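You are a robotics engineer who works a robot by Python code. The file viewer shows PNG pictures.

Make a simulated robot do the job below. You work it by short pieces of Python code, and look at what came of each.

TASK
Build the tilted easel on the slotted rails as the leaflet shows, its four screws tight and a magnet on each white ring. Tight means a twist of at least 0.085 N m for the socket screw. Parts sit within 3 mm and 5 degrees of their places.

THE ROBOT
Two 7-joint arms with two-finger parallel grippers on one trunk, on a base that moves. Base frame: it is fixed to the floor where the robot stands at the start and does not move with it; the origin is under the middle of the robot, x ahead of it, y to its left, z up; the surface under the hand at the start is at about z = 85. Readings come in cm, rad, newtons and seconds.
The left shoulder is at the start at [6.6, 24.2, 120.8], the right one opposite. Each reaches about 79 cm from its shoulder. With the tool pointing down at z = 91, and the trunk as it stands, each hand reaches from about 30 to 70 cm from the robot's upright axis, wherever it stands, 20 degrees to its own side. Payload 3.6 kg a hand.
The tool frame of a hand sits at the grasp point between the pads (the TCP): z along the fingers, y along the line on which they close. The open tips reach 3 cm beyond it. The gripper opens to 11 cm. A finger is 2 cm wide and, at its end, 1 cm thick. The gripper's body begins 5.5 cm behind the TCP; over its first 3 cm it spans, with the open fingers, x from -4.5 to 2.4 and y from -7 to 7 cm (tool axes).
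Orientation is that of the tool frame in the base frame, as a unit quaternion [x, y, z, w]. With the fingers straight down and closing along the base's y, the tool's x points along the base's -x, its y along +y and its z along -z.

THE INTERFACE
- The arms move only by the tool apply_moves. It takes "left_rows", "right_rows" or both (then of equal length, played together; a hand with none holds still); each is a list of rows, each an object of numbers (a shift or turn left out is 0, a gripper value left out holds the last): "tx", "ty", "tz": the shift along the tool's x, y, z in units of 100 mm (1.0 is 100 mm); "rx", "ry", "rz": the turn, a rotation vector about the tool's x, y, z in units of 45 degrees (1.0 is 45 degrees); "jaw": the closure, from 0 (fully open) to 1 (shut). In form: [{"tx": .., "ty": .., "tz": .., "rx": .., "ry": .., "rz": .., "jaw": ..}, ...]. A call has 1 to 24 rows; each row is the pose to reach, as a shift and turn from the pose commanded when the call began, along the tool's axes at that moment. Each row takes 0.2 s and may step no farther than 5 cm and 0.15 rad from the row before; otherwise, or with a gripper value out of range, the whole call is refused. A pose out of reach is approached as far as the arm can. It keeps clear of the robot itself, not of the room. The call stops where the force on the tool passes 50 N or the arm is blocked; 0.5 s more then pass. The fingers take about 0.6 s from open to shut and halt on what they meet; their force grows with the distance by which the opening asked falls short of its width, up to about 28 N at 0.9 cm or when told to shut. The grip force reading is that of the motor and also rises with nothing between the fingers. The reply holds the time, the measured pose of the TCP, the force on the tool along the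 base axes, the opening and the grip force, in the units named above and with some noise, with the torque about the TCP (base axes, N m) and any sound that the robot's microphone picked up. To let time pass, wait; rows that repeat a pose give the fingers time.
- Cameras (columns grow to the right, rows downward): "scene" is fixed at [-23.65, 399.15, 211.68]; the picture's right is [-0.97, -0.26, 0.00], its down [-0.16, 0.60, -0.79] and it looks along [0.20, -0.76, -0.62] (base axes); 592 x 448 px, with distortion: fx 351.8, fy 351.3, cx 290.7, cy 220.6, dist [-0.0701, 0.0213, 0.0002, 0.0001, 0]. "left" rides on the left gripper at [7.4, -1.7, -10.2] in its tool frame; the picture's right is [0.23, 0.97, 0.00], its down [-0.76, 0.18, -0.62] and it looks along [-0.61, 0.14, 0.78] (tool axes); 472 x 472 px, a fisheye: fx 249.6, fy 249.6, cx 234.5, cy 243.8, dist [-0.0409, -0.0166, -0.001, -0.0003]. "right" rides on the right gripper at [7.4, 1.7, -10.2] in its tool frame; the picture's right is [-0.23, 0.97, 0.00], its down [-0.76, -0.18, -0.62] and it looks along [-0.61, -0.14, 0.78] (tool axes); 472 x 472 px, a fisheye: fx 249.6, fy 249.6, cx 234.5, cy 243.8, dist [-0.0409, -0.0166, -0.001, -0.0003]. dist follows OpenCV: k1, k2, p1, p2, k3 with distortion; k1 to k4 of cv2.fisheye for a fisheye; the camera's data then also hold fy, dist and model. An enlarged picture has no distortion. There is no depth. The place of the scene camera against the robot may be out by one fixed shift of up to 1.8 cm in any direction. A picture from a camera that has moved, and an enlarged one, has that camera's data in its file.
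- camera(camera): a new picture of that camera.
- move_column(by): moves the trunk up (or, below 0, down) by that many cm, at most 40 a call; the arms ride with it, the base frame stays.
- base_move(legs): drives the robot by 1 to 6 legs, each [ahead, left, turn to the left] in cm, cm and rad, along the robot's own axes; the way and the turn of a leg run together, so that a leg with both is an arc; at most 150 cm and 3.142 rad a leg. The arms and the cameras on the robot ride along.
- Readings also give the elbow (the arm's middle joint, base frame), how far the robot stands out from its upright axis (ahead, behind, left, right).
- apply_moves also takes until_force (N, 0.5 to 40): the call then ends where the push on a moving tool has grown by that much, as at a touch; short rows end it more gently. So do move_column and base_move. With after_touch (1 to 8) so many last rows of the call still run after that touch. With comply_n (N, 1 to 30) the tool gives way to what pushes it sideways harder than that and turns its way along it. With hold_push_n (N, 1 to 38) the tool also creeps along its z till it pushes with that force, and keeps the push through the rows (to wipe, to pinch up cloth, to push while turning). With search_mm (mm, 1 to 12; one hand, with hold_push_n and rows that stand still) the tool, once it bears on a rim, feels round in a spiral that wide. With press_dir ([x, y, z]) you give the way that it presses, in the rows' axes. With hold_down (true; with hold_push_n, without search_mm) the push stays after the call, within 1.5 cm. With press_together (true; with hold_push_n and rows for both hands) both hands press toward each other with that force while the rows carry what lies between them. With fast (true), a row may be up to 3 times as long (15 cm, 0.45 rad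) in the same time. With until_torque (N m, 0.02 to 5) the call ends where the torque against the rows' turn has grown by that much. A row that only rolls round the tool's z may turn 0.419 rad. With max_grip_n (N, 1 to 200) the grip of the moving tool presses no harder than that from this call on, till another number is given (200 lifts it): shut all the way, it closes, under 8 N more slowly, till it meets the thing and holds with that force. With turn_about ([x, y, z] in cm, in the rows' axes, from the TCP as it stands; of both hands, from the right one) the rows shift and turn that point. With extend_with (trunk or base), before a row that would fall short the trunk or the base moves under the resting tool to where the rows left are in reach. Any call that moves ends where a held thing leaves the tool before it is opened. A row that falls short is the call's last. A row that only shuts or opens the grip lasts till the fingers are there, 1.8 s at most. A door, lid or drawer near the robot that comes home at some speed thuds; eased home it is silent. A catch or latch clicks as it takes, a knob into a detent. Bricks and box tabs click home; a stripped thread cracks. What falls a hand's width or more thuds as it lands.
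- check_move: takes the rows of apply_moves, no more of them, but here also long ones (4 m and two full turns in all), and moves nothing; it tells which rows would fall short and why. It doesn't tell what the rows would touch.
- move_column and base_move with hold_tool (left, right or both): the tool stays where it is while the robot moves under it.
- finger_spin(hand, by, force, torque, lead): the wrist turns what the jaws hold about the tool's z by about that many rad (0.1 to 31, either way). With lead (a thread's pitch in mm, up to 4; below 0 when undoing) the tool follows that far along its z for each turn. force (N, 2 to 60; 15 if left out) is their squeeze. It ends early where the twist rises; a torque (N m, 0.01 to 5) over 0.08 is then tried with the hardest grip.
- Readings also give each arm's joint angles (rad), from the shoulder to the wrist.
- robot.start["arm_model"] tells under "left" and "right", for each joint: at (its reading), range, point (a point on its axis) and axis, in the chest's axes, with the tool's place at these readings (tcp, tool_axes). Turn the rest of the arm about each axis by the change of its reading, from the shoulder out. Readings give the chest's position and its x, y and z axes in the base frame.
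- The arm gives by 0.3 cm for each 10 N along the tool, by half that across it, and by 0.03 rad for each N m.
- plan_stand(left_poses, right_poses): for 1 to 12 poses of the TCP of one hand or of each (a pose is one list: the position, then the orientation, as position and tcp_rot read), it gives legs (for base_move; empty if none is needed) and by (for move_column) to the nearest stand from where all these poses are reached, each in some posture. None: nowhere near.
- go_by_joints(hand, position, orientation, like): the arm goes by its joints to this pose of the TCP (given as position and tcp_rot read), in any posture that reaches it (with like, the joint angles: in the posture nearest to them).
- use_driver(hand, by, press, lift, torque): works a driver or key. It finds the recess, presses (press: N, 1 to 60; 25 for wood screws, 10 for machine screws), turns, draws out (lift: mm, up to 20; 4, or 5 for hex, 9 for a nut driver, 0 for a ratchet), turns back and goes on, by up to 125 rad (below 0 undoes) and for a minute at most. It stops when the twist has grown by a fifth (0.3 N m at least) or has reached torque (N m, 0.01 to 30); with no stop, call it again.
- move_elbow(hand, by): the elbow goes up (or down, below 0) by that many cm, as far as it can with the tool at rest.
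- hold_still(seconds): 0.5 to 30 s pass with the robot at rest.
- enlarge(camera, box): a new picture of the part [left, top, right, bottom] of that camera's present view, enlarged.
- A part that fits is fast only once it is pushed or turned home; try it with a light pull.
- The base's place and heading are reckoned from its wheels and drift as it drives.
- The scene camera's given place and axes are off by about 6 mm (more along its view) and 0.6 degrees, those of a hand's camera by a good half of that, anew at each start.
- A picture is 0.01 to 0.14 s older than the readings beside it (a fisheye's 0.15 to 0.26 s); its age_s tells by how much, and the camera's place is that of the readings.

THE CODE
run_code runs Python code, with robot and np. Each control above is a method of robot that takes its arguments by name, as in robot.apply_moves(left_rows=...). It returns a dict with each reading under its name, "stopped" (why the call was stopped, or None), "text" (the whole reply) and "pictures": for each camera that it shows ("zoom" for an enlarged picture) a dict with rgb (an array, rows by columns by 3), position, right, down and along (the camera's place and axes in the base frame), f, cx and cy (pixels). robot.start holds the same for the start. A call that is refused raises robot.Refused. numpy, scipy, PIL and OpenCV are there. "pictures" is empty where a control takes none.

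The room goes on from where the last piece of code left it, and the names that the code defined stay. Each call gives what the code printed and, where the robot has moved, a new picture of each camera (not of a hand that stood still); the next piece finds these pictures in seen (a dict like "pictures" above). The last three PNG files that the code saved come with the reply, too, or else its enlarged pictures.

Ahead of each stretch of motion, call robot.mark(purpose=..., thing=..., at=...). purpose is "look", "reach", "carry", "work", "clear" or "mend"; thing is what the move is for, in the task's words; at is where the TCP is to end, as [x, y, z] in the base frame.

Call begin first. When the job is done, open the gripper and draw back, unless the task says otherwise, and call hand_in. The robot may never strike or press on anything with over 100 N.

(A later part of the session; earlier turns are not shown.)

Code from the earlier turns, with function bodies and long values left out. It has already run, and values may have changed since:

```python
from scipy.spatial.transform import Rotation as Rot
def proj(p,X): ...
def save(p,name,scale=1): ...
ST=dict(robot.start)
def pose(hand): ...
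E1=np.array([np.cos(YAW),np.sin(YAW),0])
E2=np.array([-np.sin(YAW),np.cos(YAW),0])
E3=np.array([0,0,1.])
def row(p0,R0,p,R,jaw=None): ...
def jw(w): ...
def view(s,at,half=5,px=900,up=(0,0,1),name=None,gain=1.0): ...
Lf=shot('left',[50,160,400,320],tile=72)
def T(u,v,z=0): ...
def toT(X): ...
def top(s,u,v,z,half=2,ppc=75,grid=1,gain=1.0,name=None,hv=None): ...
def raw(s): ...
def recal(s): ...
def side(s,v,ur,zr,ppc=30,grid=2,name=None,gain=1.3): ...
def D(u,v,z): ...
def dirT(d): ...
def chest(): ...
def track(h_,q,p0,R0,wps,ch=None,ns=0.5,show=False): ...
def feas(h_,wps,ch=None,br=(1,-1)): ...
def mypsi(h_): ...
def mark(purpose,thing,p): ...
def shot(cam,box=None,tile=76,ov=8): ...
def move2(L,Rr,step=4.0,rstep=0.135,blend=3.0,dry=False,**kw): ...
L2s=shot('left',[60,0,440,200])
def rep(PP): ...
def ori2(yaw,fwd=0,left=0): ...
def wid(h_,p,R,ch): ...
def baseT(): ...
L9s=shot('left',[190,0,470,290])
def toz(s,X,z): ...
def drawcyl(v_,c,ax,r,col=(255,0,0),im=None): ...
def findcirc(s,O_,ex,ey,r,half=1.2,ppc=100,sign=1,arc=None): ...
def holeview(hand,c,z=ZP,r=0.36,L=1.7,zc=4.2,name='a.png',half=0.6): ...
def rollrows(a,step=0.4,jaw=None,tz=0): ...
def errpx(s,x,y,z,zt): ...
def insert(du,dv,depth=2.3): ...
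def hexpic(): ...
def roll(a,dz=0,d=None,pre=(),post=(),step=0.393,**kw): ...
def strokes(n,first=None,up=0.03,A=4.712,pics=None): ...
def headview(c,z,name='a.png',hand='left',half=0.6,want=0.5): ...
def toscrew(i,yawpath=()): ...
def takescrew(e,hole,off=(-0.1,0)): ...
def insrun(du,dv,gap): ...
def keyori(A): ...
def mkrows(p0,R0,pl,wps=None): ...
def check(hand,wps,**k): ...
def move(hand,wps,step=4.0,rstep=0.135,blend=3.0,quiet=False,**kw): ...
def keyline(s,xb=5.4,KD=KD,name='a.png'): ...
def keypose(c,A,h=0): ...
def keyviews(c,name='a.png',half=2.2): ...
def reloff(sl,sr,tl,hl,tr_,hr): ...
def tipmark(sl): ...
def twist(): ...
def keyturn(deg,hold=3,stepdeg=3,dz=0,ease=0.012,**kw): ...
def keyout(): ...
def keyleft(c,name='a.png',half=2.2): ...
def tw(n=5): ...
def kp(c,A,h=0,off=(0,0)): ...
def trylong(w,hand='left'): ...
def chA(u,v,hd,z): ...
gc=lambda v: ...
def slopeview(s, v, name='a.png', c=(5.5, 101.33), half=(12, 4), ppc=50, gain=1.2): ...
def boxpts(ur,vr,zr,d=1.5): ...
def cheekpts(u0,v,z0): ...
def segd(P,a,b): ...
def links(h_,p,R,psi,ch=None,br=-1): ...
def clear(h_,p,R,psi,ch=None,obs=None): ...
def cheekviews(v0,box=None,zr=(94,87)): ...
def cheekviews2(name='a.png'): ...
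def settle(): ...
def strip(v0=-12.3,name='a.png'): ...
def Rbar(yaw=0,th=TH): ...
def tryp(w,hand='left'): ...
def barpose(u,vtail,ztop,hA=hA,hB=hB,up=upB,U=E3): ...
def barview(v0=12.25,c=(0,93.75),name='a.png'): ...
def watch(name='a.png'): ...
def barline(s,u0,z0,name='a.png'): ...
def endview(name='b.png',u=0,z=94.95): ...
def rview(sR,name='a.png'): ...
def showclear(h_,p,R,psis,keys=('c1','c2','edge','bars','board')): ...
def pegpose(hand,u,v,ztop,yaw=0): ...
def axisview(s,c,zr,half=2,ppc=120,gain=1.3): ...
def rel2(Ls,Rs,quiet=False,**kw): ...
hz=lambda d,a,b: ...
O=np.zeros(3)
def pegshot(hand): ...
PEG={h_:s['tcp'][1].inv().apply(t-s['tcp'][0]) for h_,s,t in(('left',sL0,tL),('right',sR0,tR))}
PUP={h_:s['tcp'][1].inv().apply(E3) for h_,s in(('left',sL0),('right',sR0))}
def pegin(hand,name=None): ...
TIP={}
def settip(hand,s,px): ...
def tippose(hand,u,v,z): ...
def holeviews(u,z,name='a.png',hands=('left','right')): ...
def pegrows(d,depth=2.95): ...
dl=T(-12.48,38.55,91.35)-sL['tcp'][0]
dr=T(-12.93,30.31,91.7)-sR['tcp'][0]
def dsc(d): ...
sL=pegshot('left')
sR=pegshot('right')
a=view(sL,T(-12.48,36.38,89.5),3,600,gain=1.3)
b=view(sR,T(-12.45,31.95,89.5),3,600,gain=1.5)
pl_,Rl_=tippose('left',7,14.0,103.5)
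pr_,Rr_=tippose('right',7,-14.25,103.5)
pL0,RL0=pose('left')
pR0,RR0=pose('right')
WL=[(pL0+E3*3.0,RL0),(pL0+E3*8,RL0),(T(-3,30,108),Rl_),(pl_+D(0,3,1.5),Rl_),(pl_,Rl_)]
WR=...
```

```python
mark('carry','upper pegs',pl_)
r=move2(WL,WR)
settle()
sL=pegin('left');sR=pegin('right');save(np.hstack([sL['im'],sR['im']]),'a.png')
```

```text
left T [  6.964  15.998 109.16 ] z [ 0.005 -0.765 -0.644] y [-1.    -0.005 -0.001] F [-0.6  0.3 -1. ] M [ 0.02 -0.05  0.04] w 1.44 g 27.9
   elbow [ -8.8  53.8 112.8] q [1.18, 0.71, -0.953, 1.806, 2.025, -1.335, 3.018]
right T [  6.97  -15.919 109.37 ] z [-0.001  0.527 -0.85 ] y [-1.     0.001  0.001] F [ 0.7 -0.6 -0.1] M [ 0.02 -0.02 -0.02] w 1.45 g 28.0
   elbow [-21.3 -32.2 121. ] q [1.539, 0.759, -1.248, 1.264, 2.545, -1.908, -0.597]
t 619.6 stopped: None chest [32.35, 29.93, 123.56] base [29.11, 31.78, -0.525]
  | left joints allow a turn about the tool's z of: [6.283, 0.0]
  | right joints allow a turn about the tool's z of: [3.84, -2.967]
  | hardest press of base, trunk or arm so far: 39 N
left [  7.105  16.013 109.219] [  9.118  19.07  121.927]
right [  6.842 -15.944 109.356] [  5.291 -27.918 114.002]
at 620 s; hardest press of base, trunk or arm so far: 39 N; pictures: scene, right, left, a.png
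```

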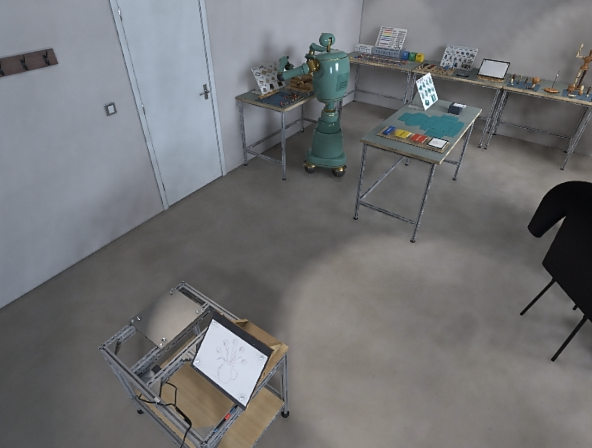

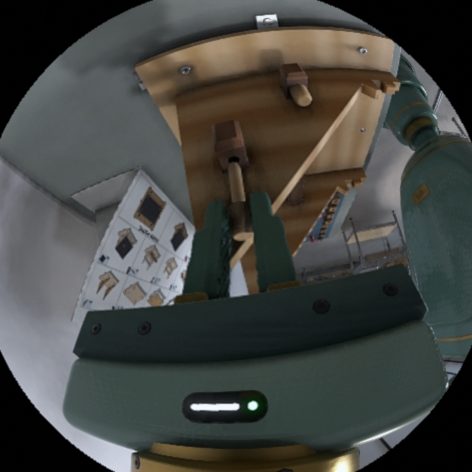

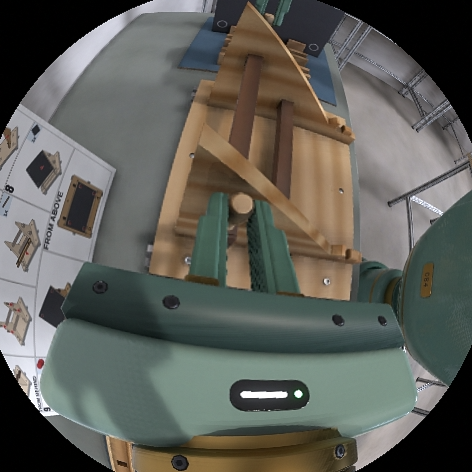

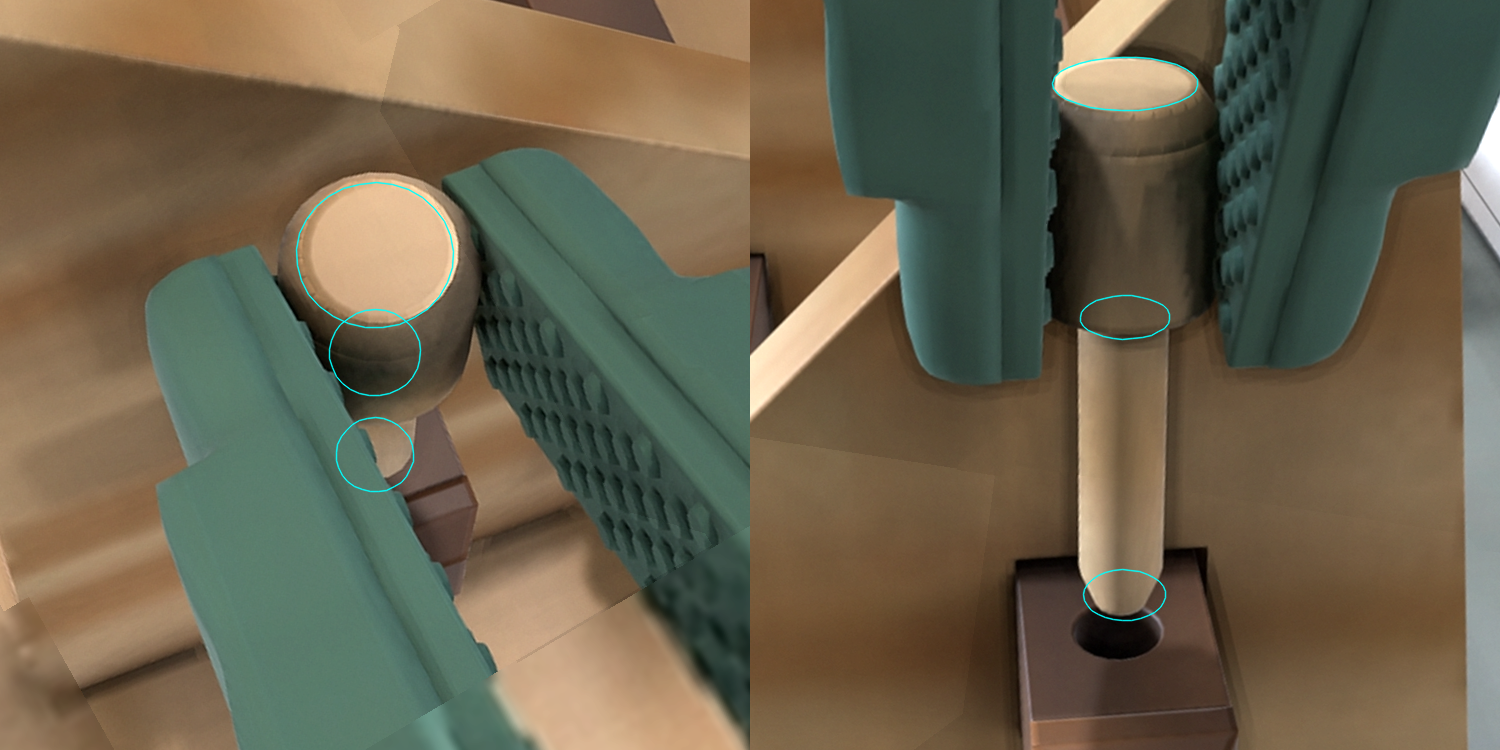

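```python
settip('right',sR,(370,600))
H=holeviews(7.0,102.42)
a=top(H['left'],6.9,14,102.42,1.6,200,0.5,1.8);b=top(H['right'],6.9,-13.5,102.42,1.6,200,0.5,1.8)
save(np.hstack([a,b]),'b.png')
```

```text
right [1.864 0.022 5.925] axis [0.009 0.004 1.   ]
left tip [  7.155  13.933 103.477]
right tip [  6.809 -14.406 103.338]
at 620 s; hardest press of base, trunk or arm so far: 39 N; pictures: a.png, b.png
```

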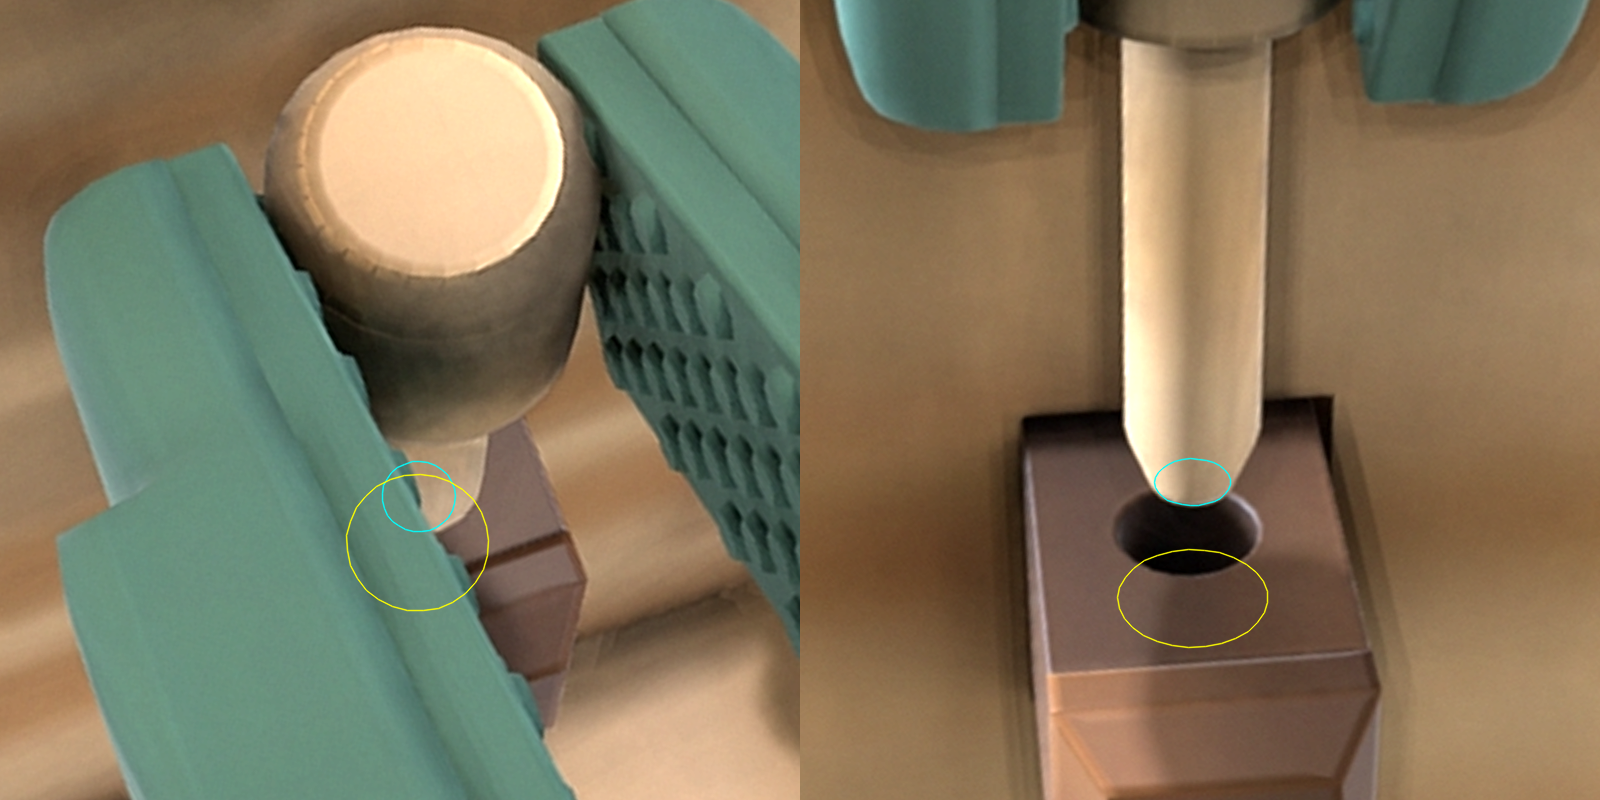

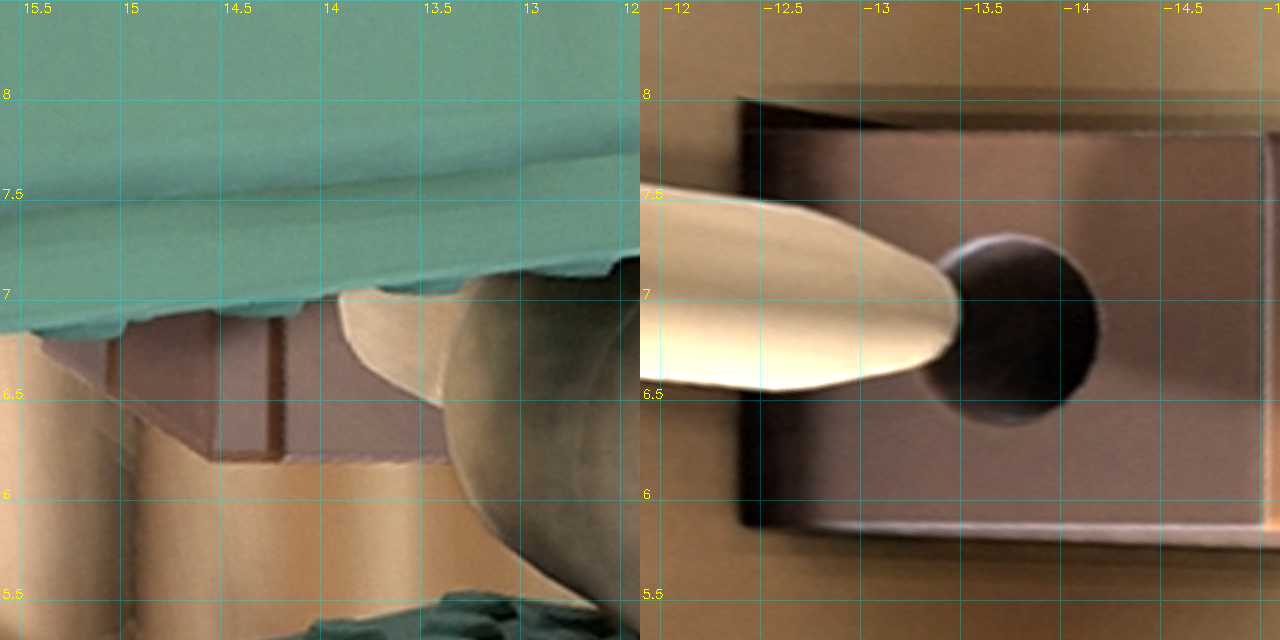

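```python
dl=D(0.03,-1.03,-1.06);dr=D(0.04,0.88,-1.0)
rows={h_+'_rows':[row(*pose(h_),pose(h_)[0]+s[0],pose(h_)[1]) for s in pegrows(d)] for h_,d in(('left',dl),('right',dr))}
t=robot.check_move(**rows)['text'];print(t)
if 'every row' in t:
    mark('carry','upper pegs',pose('left')[0]+pegrows(dl)[-1][0])
    r=rel2(pegrows(dl),pegrows(dr),until_force=4)
    settle()
    sL=pegin('left');sR=pegin('right');save(np.hstack([sL['im'],sR['im']]),'a.png')
```

```text
every row is in reach
left T [  6.959  15.023 105.15 ] z [ 0.005 -0.762 -0.648] y [-1.    -0.004 -0.002] F [0.8 0.1 0.4] M [0.02 0.02 0.  ] w 1.44 g 28.2
   elbow [ -8.8  53.2 111. ] q [1.122, 0.688, -0.997, 1.782, 1.948, -1.253, 2.951]
right T [  6.898 -15.08  105.59 ] z [-0.001  0.527 -0.85 ] y [-1.     0.001  0.001] F [ 0.5 -0.4  0.9] M [-0.01 -0.    0.01] w 1.45 g 28.2
   elbow [-21.2 -31.7 119.2] q [1.475, 0.754, -1.271, 1.281, 2.471, -1.805, -0.667]
t 622.6 stopped: None chest [32.33, 29.92, 123.51] base [29.11, 31.78, -0.525]
  | left joints allow a turn about the tool's z of: [6.109, -0.175]
  | right joints allow a turn about the tool's z of: [4.014, -2.967]
  | hardest press of base, trunk or arm so far: 39 N
left [  7.003  14.874 105.142] [  9.021  17.943 117.847]
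right [  6.839 -14.991 105.523] [  5.303 -26.962 110.182]
at 623 s; hardest press of base, trunk or arm so far: 39 N; pictures: scene, right, left, a.png
```

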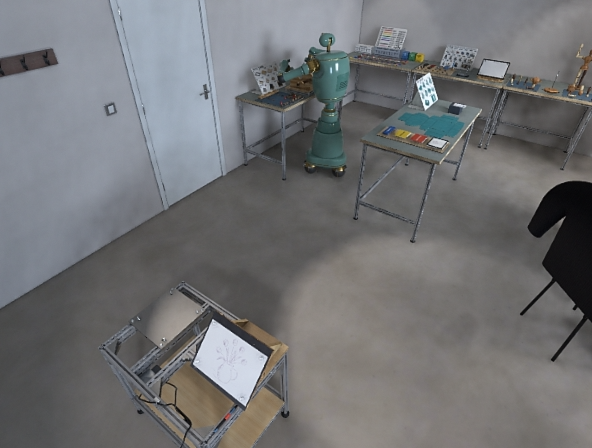

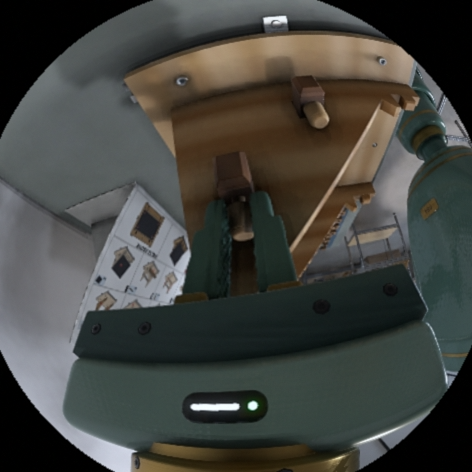

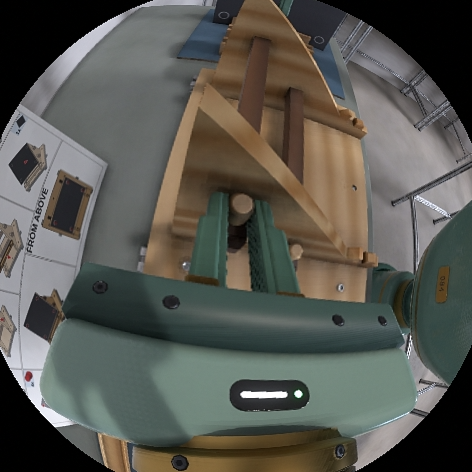

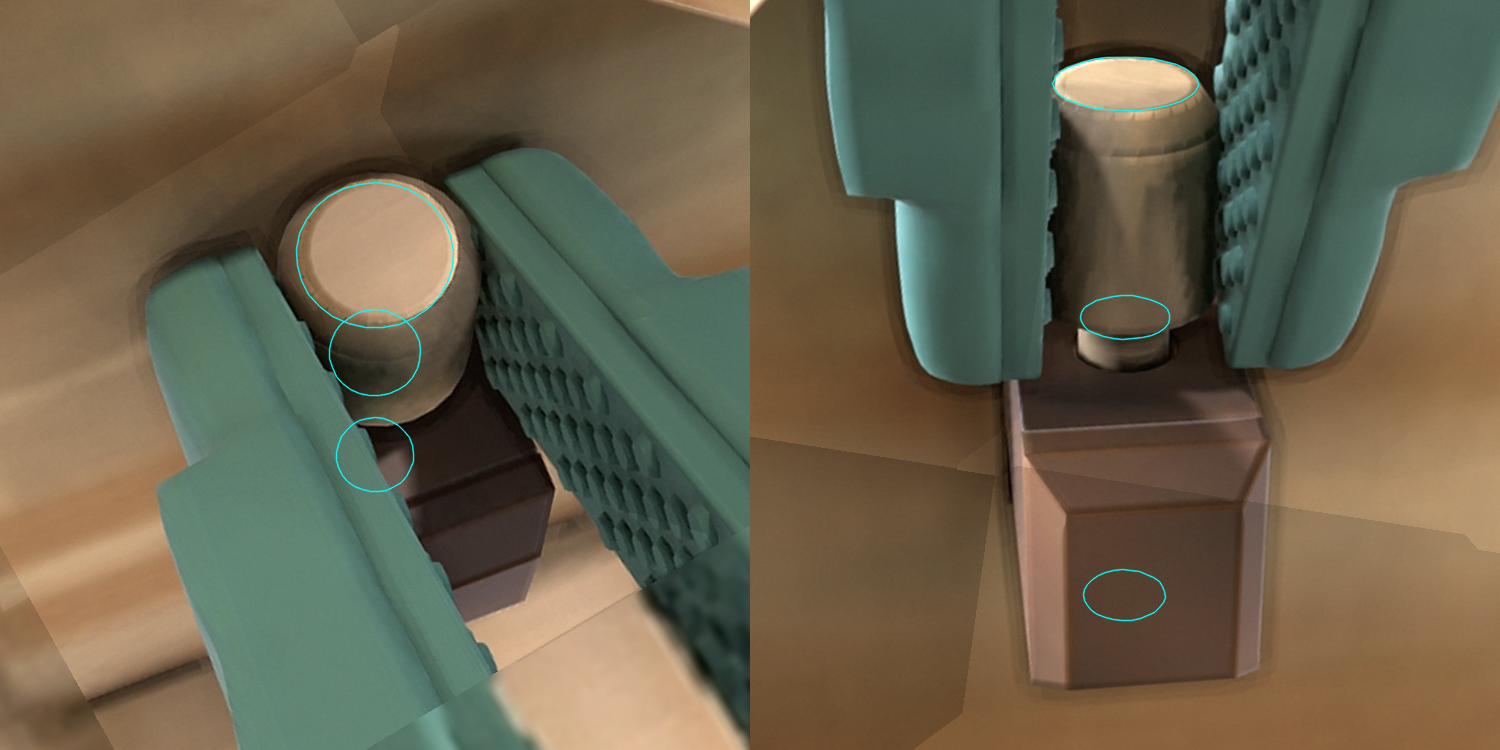

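```python
mark('clear','upper pegs',pose('left')[0])
r=rel2([(O,None,jw(2.7))]*2,[(O,None,jw(2.7))]*2)
settle()
sL=pegin('left');sR=pegin('right');save(np.hstack([sL['im'],sR['im']]),'a.png')
```

```text
left T [  6.878  14.982 105.13 ] z [ 0.002 -0.762 -0.648] y [-1.    -0.003  0.   ] F [-0.1 -0.3 -0.1] M [-0.   -0.02  0.  ] w 2.67 g 0.1
   elbow [ -8.8  53.2 111. ] q [1.124, 0.688, -0.997, 1.78, 1.95, -1.255, 2.951]
right T [  6.945 -15.063 105.67 ] z [ 0.     0.526 -0.85 ] y [-1.     0.004  0.002] F [ 0.3 -0.3  0.4] M [ 0.02 -0.02  0.  ] w 2.73 g 0.1
   elbow [-21.3 -31.7 119.4] q [1.477, 0.75, -1.271, 1.278, 2.471, -1.805, -0.667]
t 623.9 stopped: None chest [32.33, 29.92, 123.51] base [29.11, 31.78, -0.525]
  | left joints allow a turn about the tool's z of: [6.109, -0.175]
  | right joints allow a turn about the tool's z of: [4.014, -2.967]
  | hardest press of base, trunk or arm so far: 39 N
left [  6.969  14.865 105.152] [  8.994  17.933 117.857]
right [  6.893 -15.001 105.573] [  5.361 -26.972 110.232]
at 624 s; hardest press of base, trunk or arm so far: 39 N; pictures: scene, right, left, a.png
```

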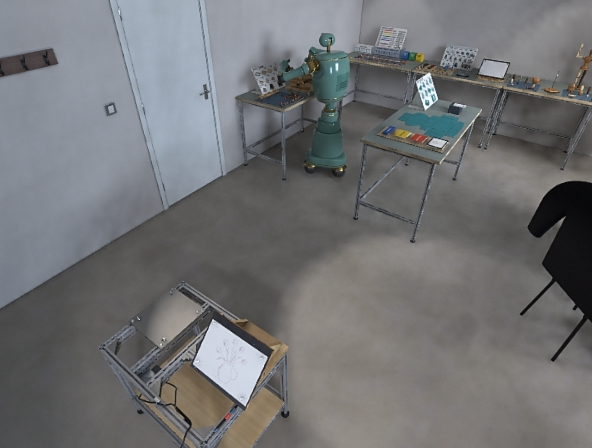

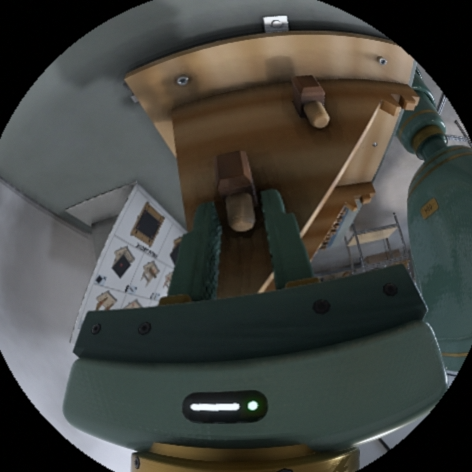

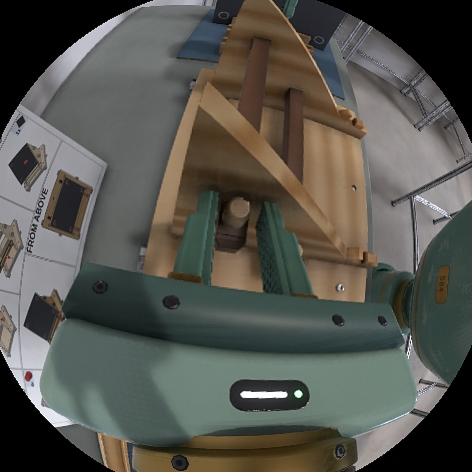

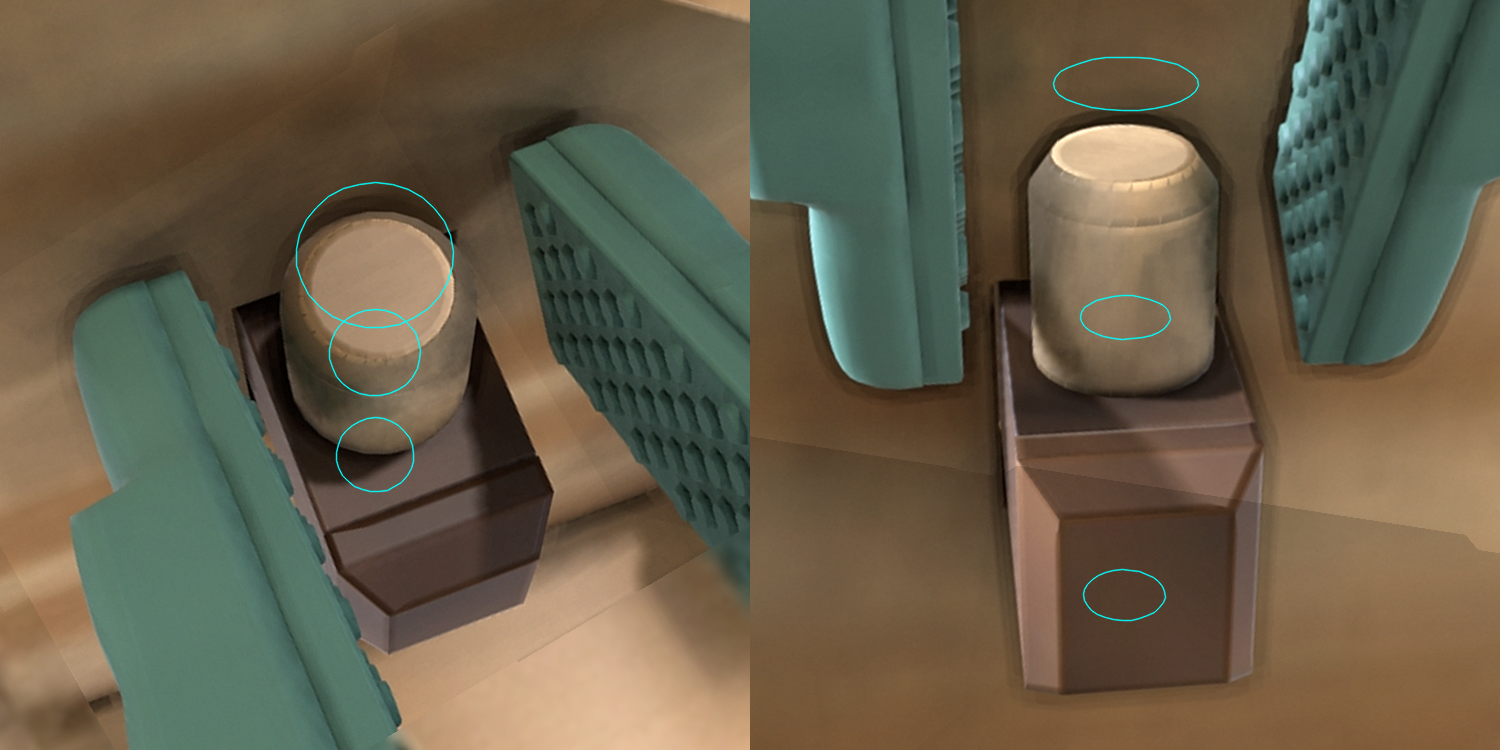

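```python
b=dict(robot.camera(camera='right')['pictures']['right']);b['cam']='right';raw(b);recal(b)
q=proj(b,T(-11,-12.25,92));print(q)
s1=shot('right',[q[0]-38,q[1]-38,q[0]+38,q[1]+38],tile=77)
im1=side(s1,-12.45,(-17,-5),(97,88),ppc=80,grid=1,gain=1.3)
b=dict(robot.camera(camera='left')['pictures']['left']);b['cam']='left';raw(b);recal(b)
q=proj(b,T(-11,12.25,92));print(q)
s2=shot('left',[q[0]-38,q[1]-38,q[0]+38,q[1]+38],tile=77)
im2=view(s2,T(-11,12.25,92),5,720,gain=1.2)['rgb']
save(np.hstack([im1,im2]),'a.png')
s3=shot('left',[0,90,130,420],tile=76)
v=view(s3,T(32,22,97),16,1100,gain=1.2);save(v,'b.png')
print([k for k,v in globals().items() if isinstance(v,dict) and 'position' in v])
import os;print(sorted(os.listdir('.')))
```

```text
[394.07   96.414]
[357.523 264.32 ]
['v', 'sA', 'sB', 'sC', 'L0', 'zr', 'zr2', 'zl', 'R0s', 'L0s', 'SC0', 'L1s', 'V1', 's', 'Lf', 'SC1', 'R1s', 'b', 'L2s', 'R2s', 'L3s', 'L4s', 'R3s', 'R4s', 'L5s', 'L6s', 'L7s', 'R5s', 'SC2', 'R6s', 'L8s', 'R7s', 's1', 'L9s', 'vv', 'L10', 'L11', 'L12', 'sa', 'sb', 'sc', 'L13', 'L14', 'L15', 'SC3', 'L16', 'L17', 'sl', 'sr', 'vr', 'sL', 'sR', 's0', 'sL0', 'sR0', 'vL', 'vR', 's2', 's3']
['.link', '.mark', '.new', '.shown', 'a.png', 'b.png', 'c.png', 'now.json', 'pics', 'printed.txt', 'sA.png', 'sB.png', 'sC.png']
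at 624 s; hardest press of base, trunk or arm so far: 39 N; pictures: a.png, b.png
```

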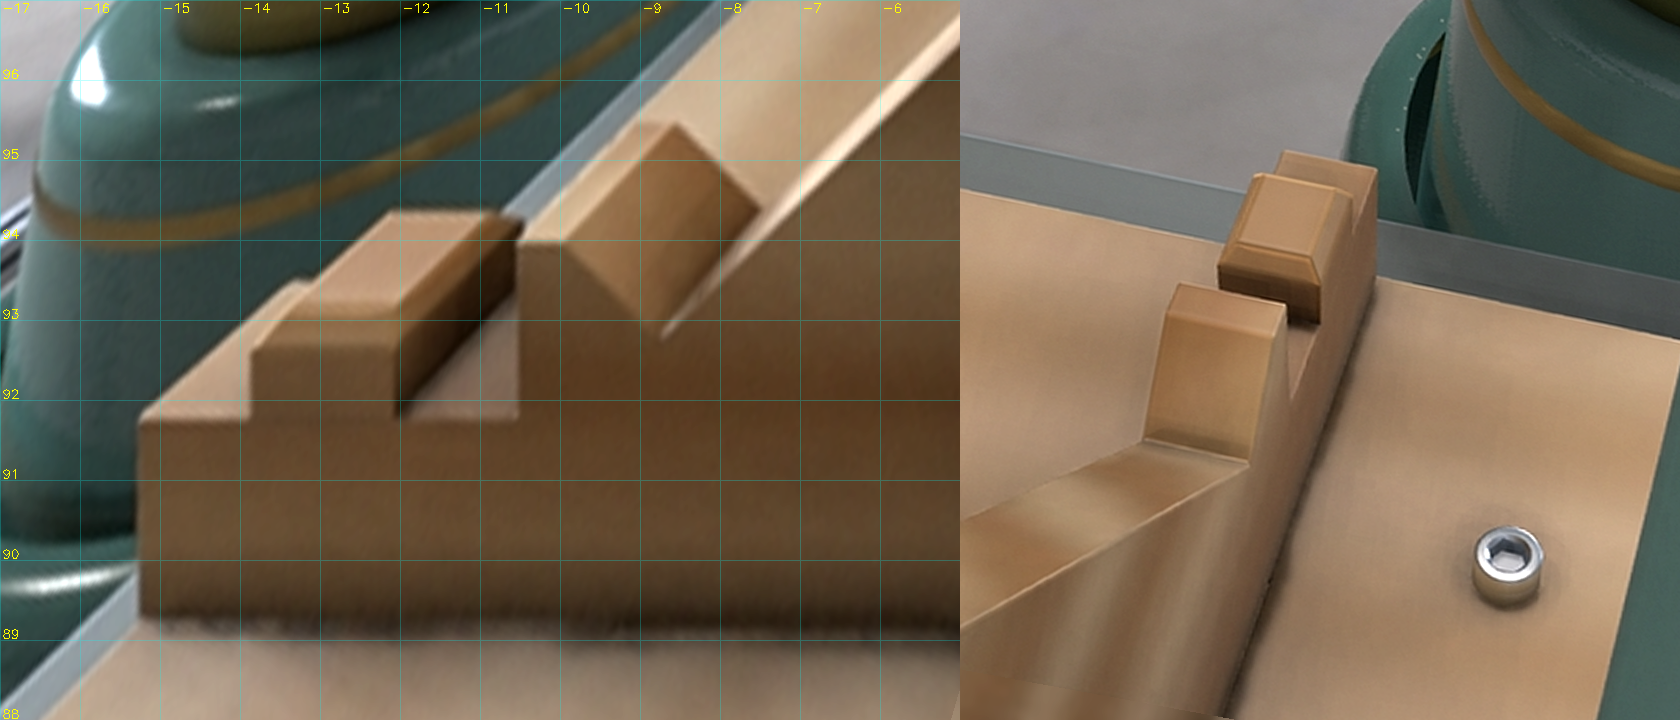

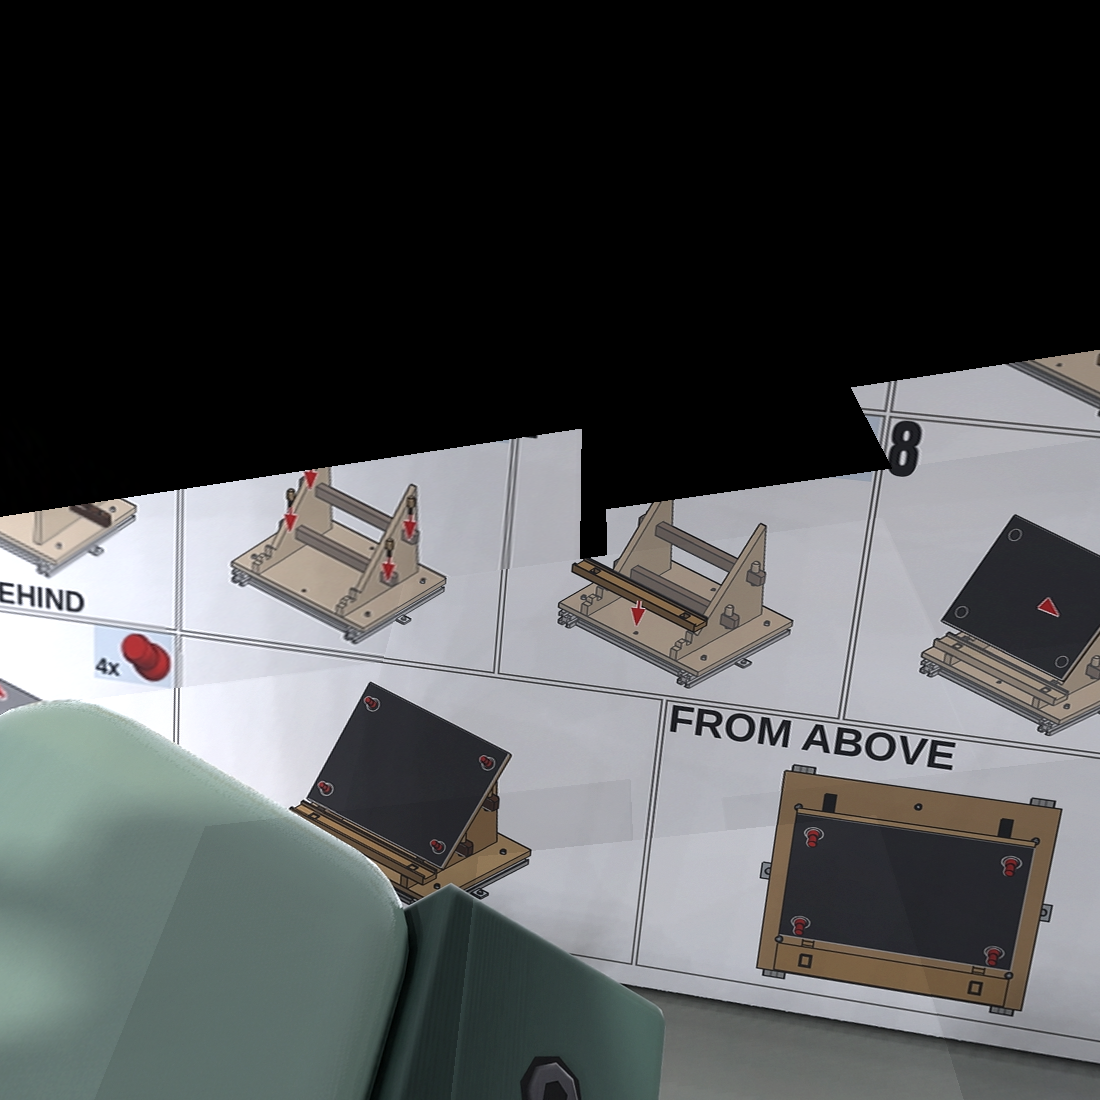

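```python
def bframe(yaw,tilt):
    # yaw 0: as in the rack (black face +v); yaw 90: facing the robot. tilt: leaning back
    Rz=Rot.from_rotvec(E3*np.radians(yaw));br=Rz.apply(-E1);n0=Rz.apply(E2);a=np.radians(tilt)
    return br,-np.cos(a)*E3+np.sin(a)*n0,np.cos(a)*n0+np.sin(a)*E3
def btool(top_,yaw,tilt,t,side_,s=0,dep=0.5):
    br,bd,bn=bframe(yaw,tilt);a=np.radians(t);z=np.cos(a)*bd-np.sin(a)*br;x=(-np.sin(a)*bd-np.cos(a)*br)*side_
    return top_+br*s+bd*dep,Rot.from_matrix(np.stack([x,np.cross(z,x),z],1))
def btop(tilt):
    br,bd,bn=bframe(90,tilt);return T(-8.38,0,92.85)-bd*26+bn*0.575
RACK=T(3,-47.57,111.83)
def bposes(t,sd,s=0): return [btool(RACK,0,0,t,sd,s),btool(RACK+E3*6,0,0,t,sd,s),btool(btop(10),90,10,t,sd,s),btool(btop(30),90,30,t,sd,s),btool(btop(45),90,45,t,sd,s)]
import itertools,time
t0=time.time()
for t,sd in((0,1),(20,1),(40,1),(0,-1),(25,-1)):
    P=bposes(t,sd);res=[]
    for u,v,hd,z in itertools.product((-42.5,),(-35,-25,-15,-5,5),(-20,0,20,40),(125,135,145)):
        ch=chA(u,v,hd,z);w=[wid('right',p,R,ch) for p,R in P];res.append((min(x[0] for x in w),sum(x[0]>0 for x in w),(u,v,hd,z),[(x[0],int(x[1])) for x in w]))
    res.sort(key=lambda r:(-r[0],-r[1]));print(t,sd)
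    for r_ in res[:4]: print('  ',r_)
print(time.time()-t0,ST['trunk travel left (down, up)'],ST['stands out'])
```

```text
0 1
   (25, 5, (-42.5, -15, 40, 145), [(40, 34), (25, 32), (90, 39), (60, 50), (30, 59)])
   (25, 5, (-42.5, -5, 40, 145), [(50, 40), (30, 38), (70, 31), (50, 44), (25, 54)])
   (0, 4, (-42.5, -25, 40, 135), [(20, 28), (10, 27), (85, 46), (55, 55), (0, 62)])
   (0, 4, (-42.5, -25, 40, 145), [(55, 31), (30, 29), (105, 47), (75, 56), (0, 65)])
20 1
   (40, 5, (-42.5, -15, 40, 145), [(75, 30), (55, 28), (105, 34), (65, 46), (40, 56)])
   (35, 5, (-42.5, -5, 20, 135), [(55, 34), (40, 34), (80, 35), (50, 47), (35, 57)])
   (30, 5, (-42.5, -5, 40, 145), [(70, 37), (55, 34), (85, 28), (55, 41), (30, 52)])
   (10, 5, (-42.5, -5, 20, 145), [(100, 37), (75, 35), (100, 36), (50, 49), (10, 59)])
40 1
   (50, 5, (-42.5, -5, 20, 135), [(75, 31), (70, 30), (90, 31), (60, 44), (50, 53)])
   (40, 5, (-42.5, -5, 20, 125), [(55, 30), (40, 30), (85, 32), (60, 44), (60, 52)])
   (35, 5, (-42.5, 5, 20, 135), [(70, 38), (65, 37), (50, 28), (45, 42), (35, 51)])
   (30, 5, (-42.5, 5, 0, 135), [(95, 41), (85, 40), (60, 37), (30, 50), (35, 60)])
0 -1
   (30, 5, (-42.5, -5, 40, 145), [(50, 40), (30, 38), (70, 31), (80, 44), (40, 54)])
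   (25, 5, (-42.5, -15, 40, 145), [(40, 34), (25, 32), (90, 39), (85, 50), (55, 59)])
   (20, 5, (-42.5, -5, 20, 135), [(35, 39), (20, 39), (90, 39), (30, 51), (30, 60)])
   (20, 5, (-42.5, 5, 20, 145), [(90, 48), (55, 46), (80, 34), (75, 48), (20, 59)])
25 -1
   (80, 5, (-42.5, -5, 20, 145), [(100, 36), (80, 34), (115, 35), (100, 49), (90, 59)])
   (65, 5, (-42.5, -15, 40, 145), [(75, 29), (65, 27), (115, 33), (115, 45), (90, 55)])
   (65, 5, (-42.5, -5, 40, 145), [(70, 36), (65, 34), (90, 27), (100, 41), (75, 51)])
   (55, 5, (-42.5, 5, 20, 145), [(85, 43), (75, 41), (90, 31), (90, 46), (55, 56)])
5.858556509017944 [-34.8, 41.5] [62.9, 31.5, 49.7, 50.6]
at 624 s; hardest press of base, trunk or arm so far: 39 N; pictures: none, as the robot has not moved
```

```python
c=chest();print(toT(c[0]),baseT(),np.degrees(np.arcsin(-c[1][2,0])))
for yaw in(90,-90):
    for lf in(10,0,-15,-25):
        R=ori2(yaw,0,lf);print(yaw,lf);sg=-1 if yaw==90 else 1
        feas('left',[(T(19.2,43.9+3*sg,89.3),R),(T(19.2,43.9+3*sg,97),R),(T(-12.65,3*sg,94.5),R)],br=(-1,))
ims=[]
for n in ['L0s','L1s','L2s','L3s','L4s','L5s','L6s','L7s','L8s','L9s','L10','L11','L12','L13','L14','L15','L16','L17']:
    s=globals()[n];print(n,toT(s['position']).round(0),len(s.get('tiles',[])),proj(s,T(19,44,88)).round())
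```

```text
[-39.919  15.584 123.51 ] (np.float64(-43.58927245961786), np.float64(16.183308092945047), np.float64(-9.335169025138944)) 6.212275675509191
90 10
[19. 41. 89.] L55  -1:[(-60, 135)][ 0.8 -2.3  2.4]
[19. 41. 97.] L54  -1:[(-55, 25), (55, 130)][ 2.2 -1.5  2.6]
[-13.  -3.  94.] L51  -1:[(70, 90)][ 2.  -2.2 -2.2]
90 0
[19. 41. 89.] L55  -1:[(-60, 135)][ 0.9 -2.3  2.4]
[19. 41. 97.] L54  -1:[(-60, 130)][ 2.2 -1.5  2.5]
[-13.  -3.  94.] L48  -1:[(35, 120)][ 1.9 -2.  -2.2]
90 -15
[19. 41. 89.] L56  -1:[(-60, 130)][ 2.1 -1.4  2.3]
[19. 41. 97.] L54  -1:[(-60, 130)][ 2.3 -1.5  2.4]
[-13.  -3.  94.] L44  -1:[(15, 140)][ 1.6 -1.6 -2.3]
90 -25
[19. 41. 89.] L57  -1:[(-60, 120)][ 2.1 -1.6  2.2]
[19. 41. 97.] L55  -1:[(-60, -35), (-20, 115)][ 2.2 -1.7  2.4]
[-13.  -3.  94.] L42  -1:[(5, 150)][ 1.4 -1.5 -2.4]
-90 10
[19. 47. 89.] L56  -1:[(-60, 135)][ 1.6 -1.9 -0.6]
[19. 47. 97.] L54  -1:[(-60, 130)][ 1.9 -1.9 -0.4]
[-13.   3.  94.] L46  -1:[(60, 135)][ 2.1 -2.2  1.1]
-90 0
[19. 47. 89.] L56  -1:[(-60, 135)][ 1.6 -1.9 -0.7]
[19. 47. 97.] L54  -1:[(-60, 130)][ 1.9 -1.9 -0.5]
[-13.   3.  94.] L43  -1:[(45, 145)][ 1.9 -2.   1. ]
-90 -15
[19. 47. 89.] L57  -1:[(-60, 130)][ 1.6 -2.  -0.8]
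[19. 47. 97.] L55  -1:[(-60, 125)][ 2.  -2.  -0.7]
[-13.   3.  94.] L39  -1:[(20, 155)][ 1.6 -1.7  0.9]
-90 -25
[19. 47. 89.] L58  -1:[(-60, 115)][ 1.5 -2.1 -1. ]
[19. 47. 97.] L56  -1:[(-60, 110)][ 2.  -2.  -0.8]
[-13.   3.  94.] L37  -1:[(-5, 160)][ 1.4 -2.1  0.7]
L0s [-39.  19. 132.] 15 [197. 313.]
L1s [-24.  21. 123.] 23 [331. 113.]
L2s [-26.  34. 139.] 16 [396. 103.]
L3s [-26.  33. 124.] 14 [414. 145.]
L4s [-26.  34. 124.] 14 [414. 146.]
L5s [-26.  34. 124.] 14 [414. 146.]
L6s [-26.  34. 124.] 14 [414. 146.]
L7s [-26.  34. 124.] 14 [414. 145.]
L8s [ 14.  25. 131.] 11 [350. -35.]
L9s [-15.  53. 104.] 17 [456. 262.]
L10 [-15.  53. 101.] 8 [464. 281.]
L11 [-12.  23. 106.] 15 [487.  87.]
L12 [ -5.   9. 103.] 19 [-17. 267.]
L13 [ -8. -24. 103.] 15 [ 91. 386.]
L14 [-13.  23. 105.] 9 [ 89. 205.]
L15 [-11.  23. 102.] 16 [ 77. 220.]
L16 [-12.  23. 103.] 16 [ 81. 212.]
L17 [-11.  25. 102.] 9 [ 75. 207.]
at 624 s; hardest press of base, trunk or arm so far: 39 N; pictures: none, as the robot has not moved
```

```python
print(type(Lf),toT(Lf['position']) if isinstance(Lf,dict) else Lf)
a=view(L2s,T(26,40,95),28,800,gain=1.1);b=view(L9s,T(24,42,92),22,800,gain=1.1)
save(np.hstack([a['rgb'],b['rgb']]),'a.png')
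s3v=view(s3,T(25,22,88),14,800,gain=1.1);save(np.hstack([top(s3,22,25,85,14,28,2,1.1),top(L2s,20,44,88,7,28,2,1.1,hv=18).repeat(1,0)[:784].tolist() and np.pad(top(L2s,20,44,88,7,28,2,1.1,hv=18),((0,784-392),(0,0),(0,0)))]),'b.png')
```

```text
<class 'dict'> [-23.689  21.689 123.09 ]
at 624 s; hardest press of base, trunk or arm so far: 39 N; pictures: a.png, b.png
```

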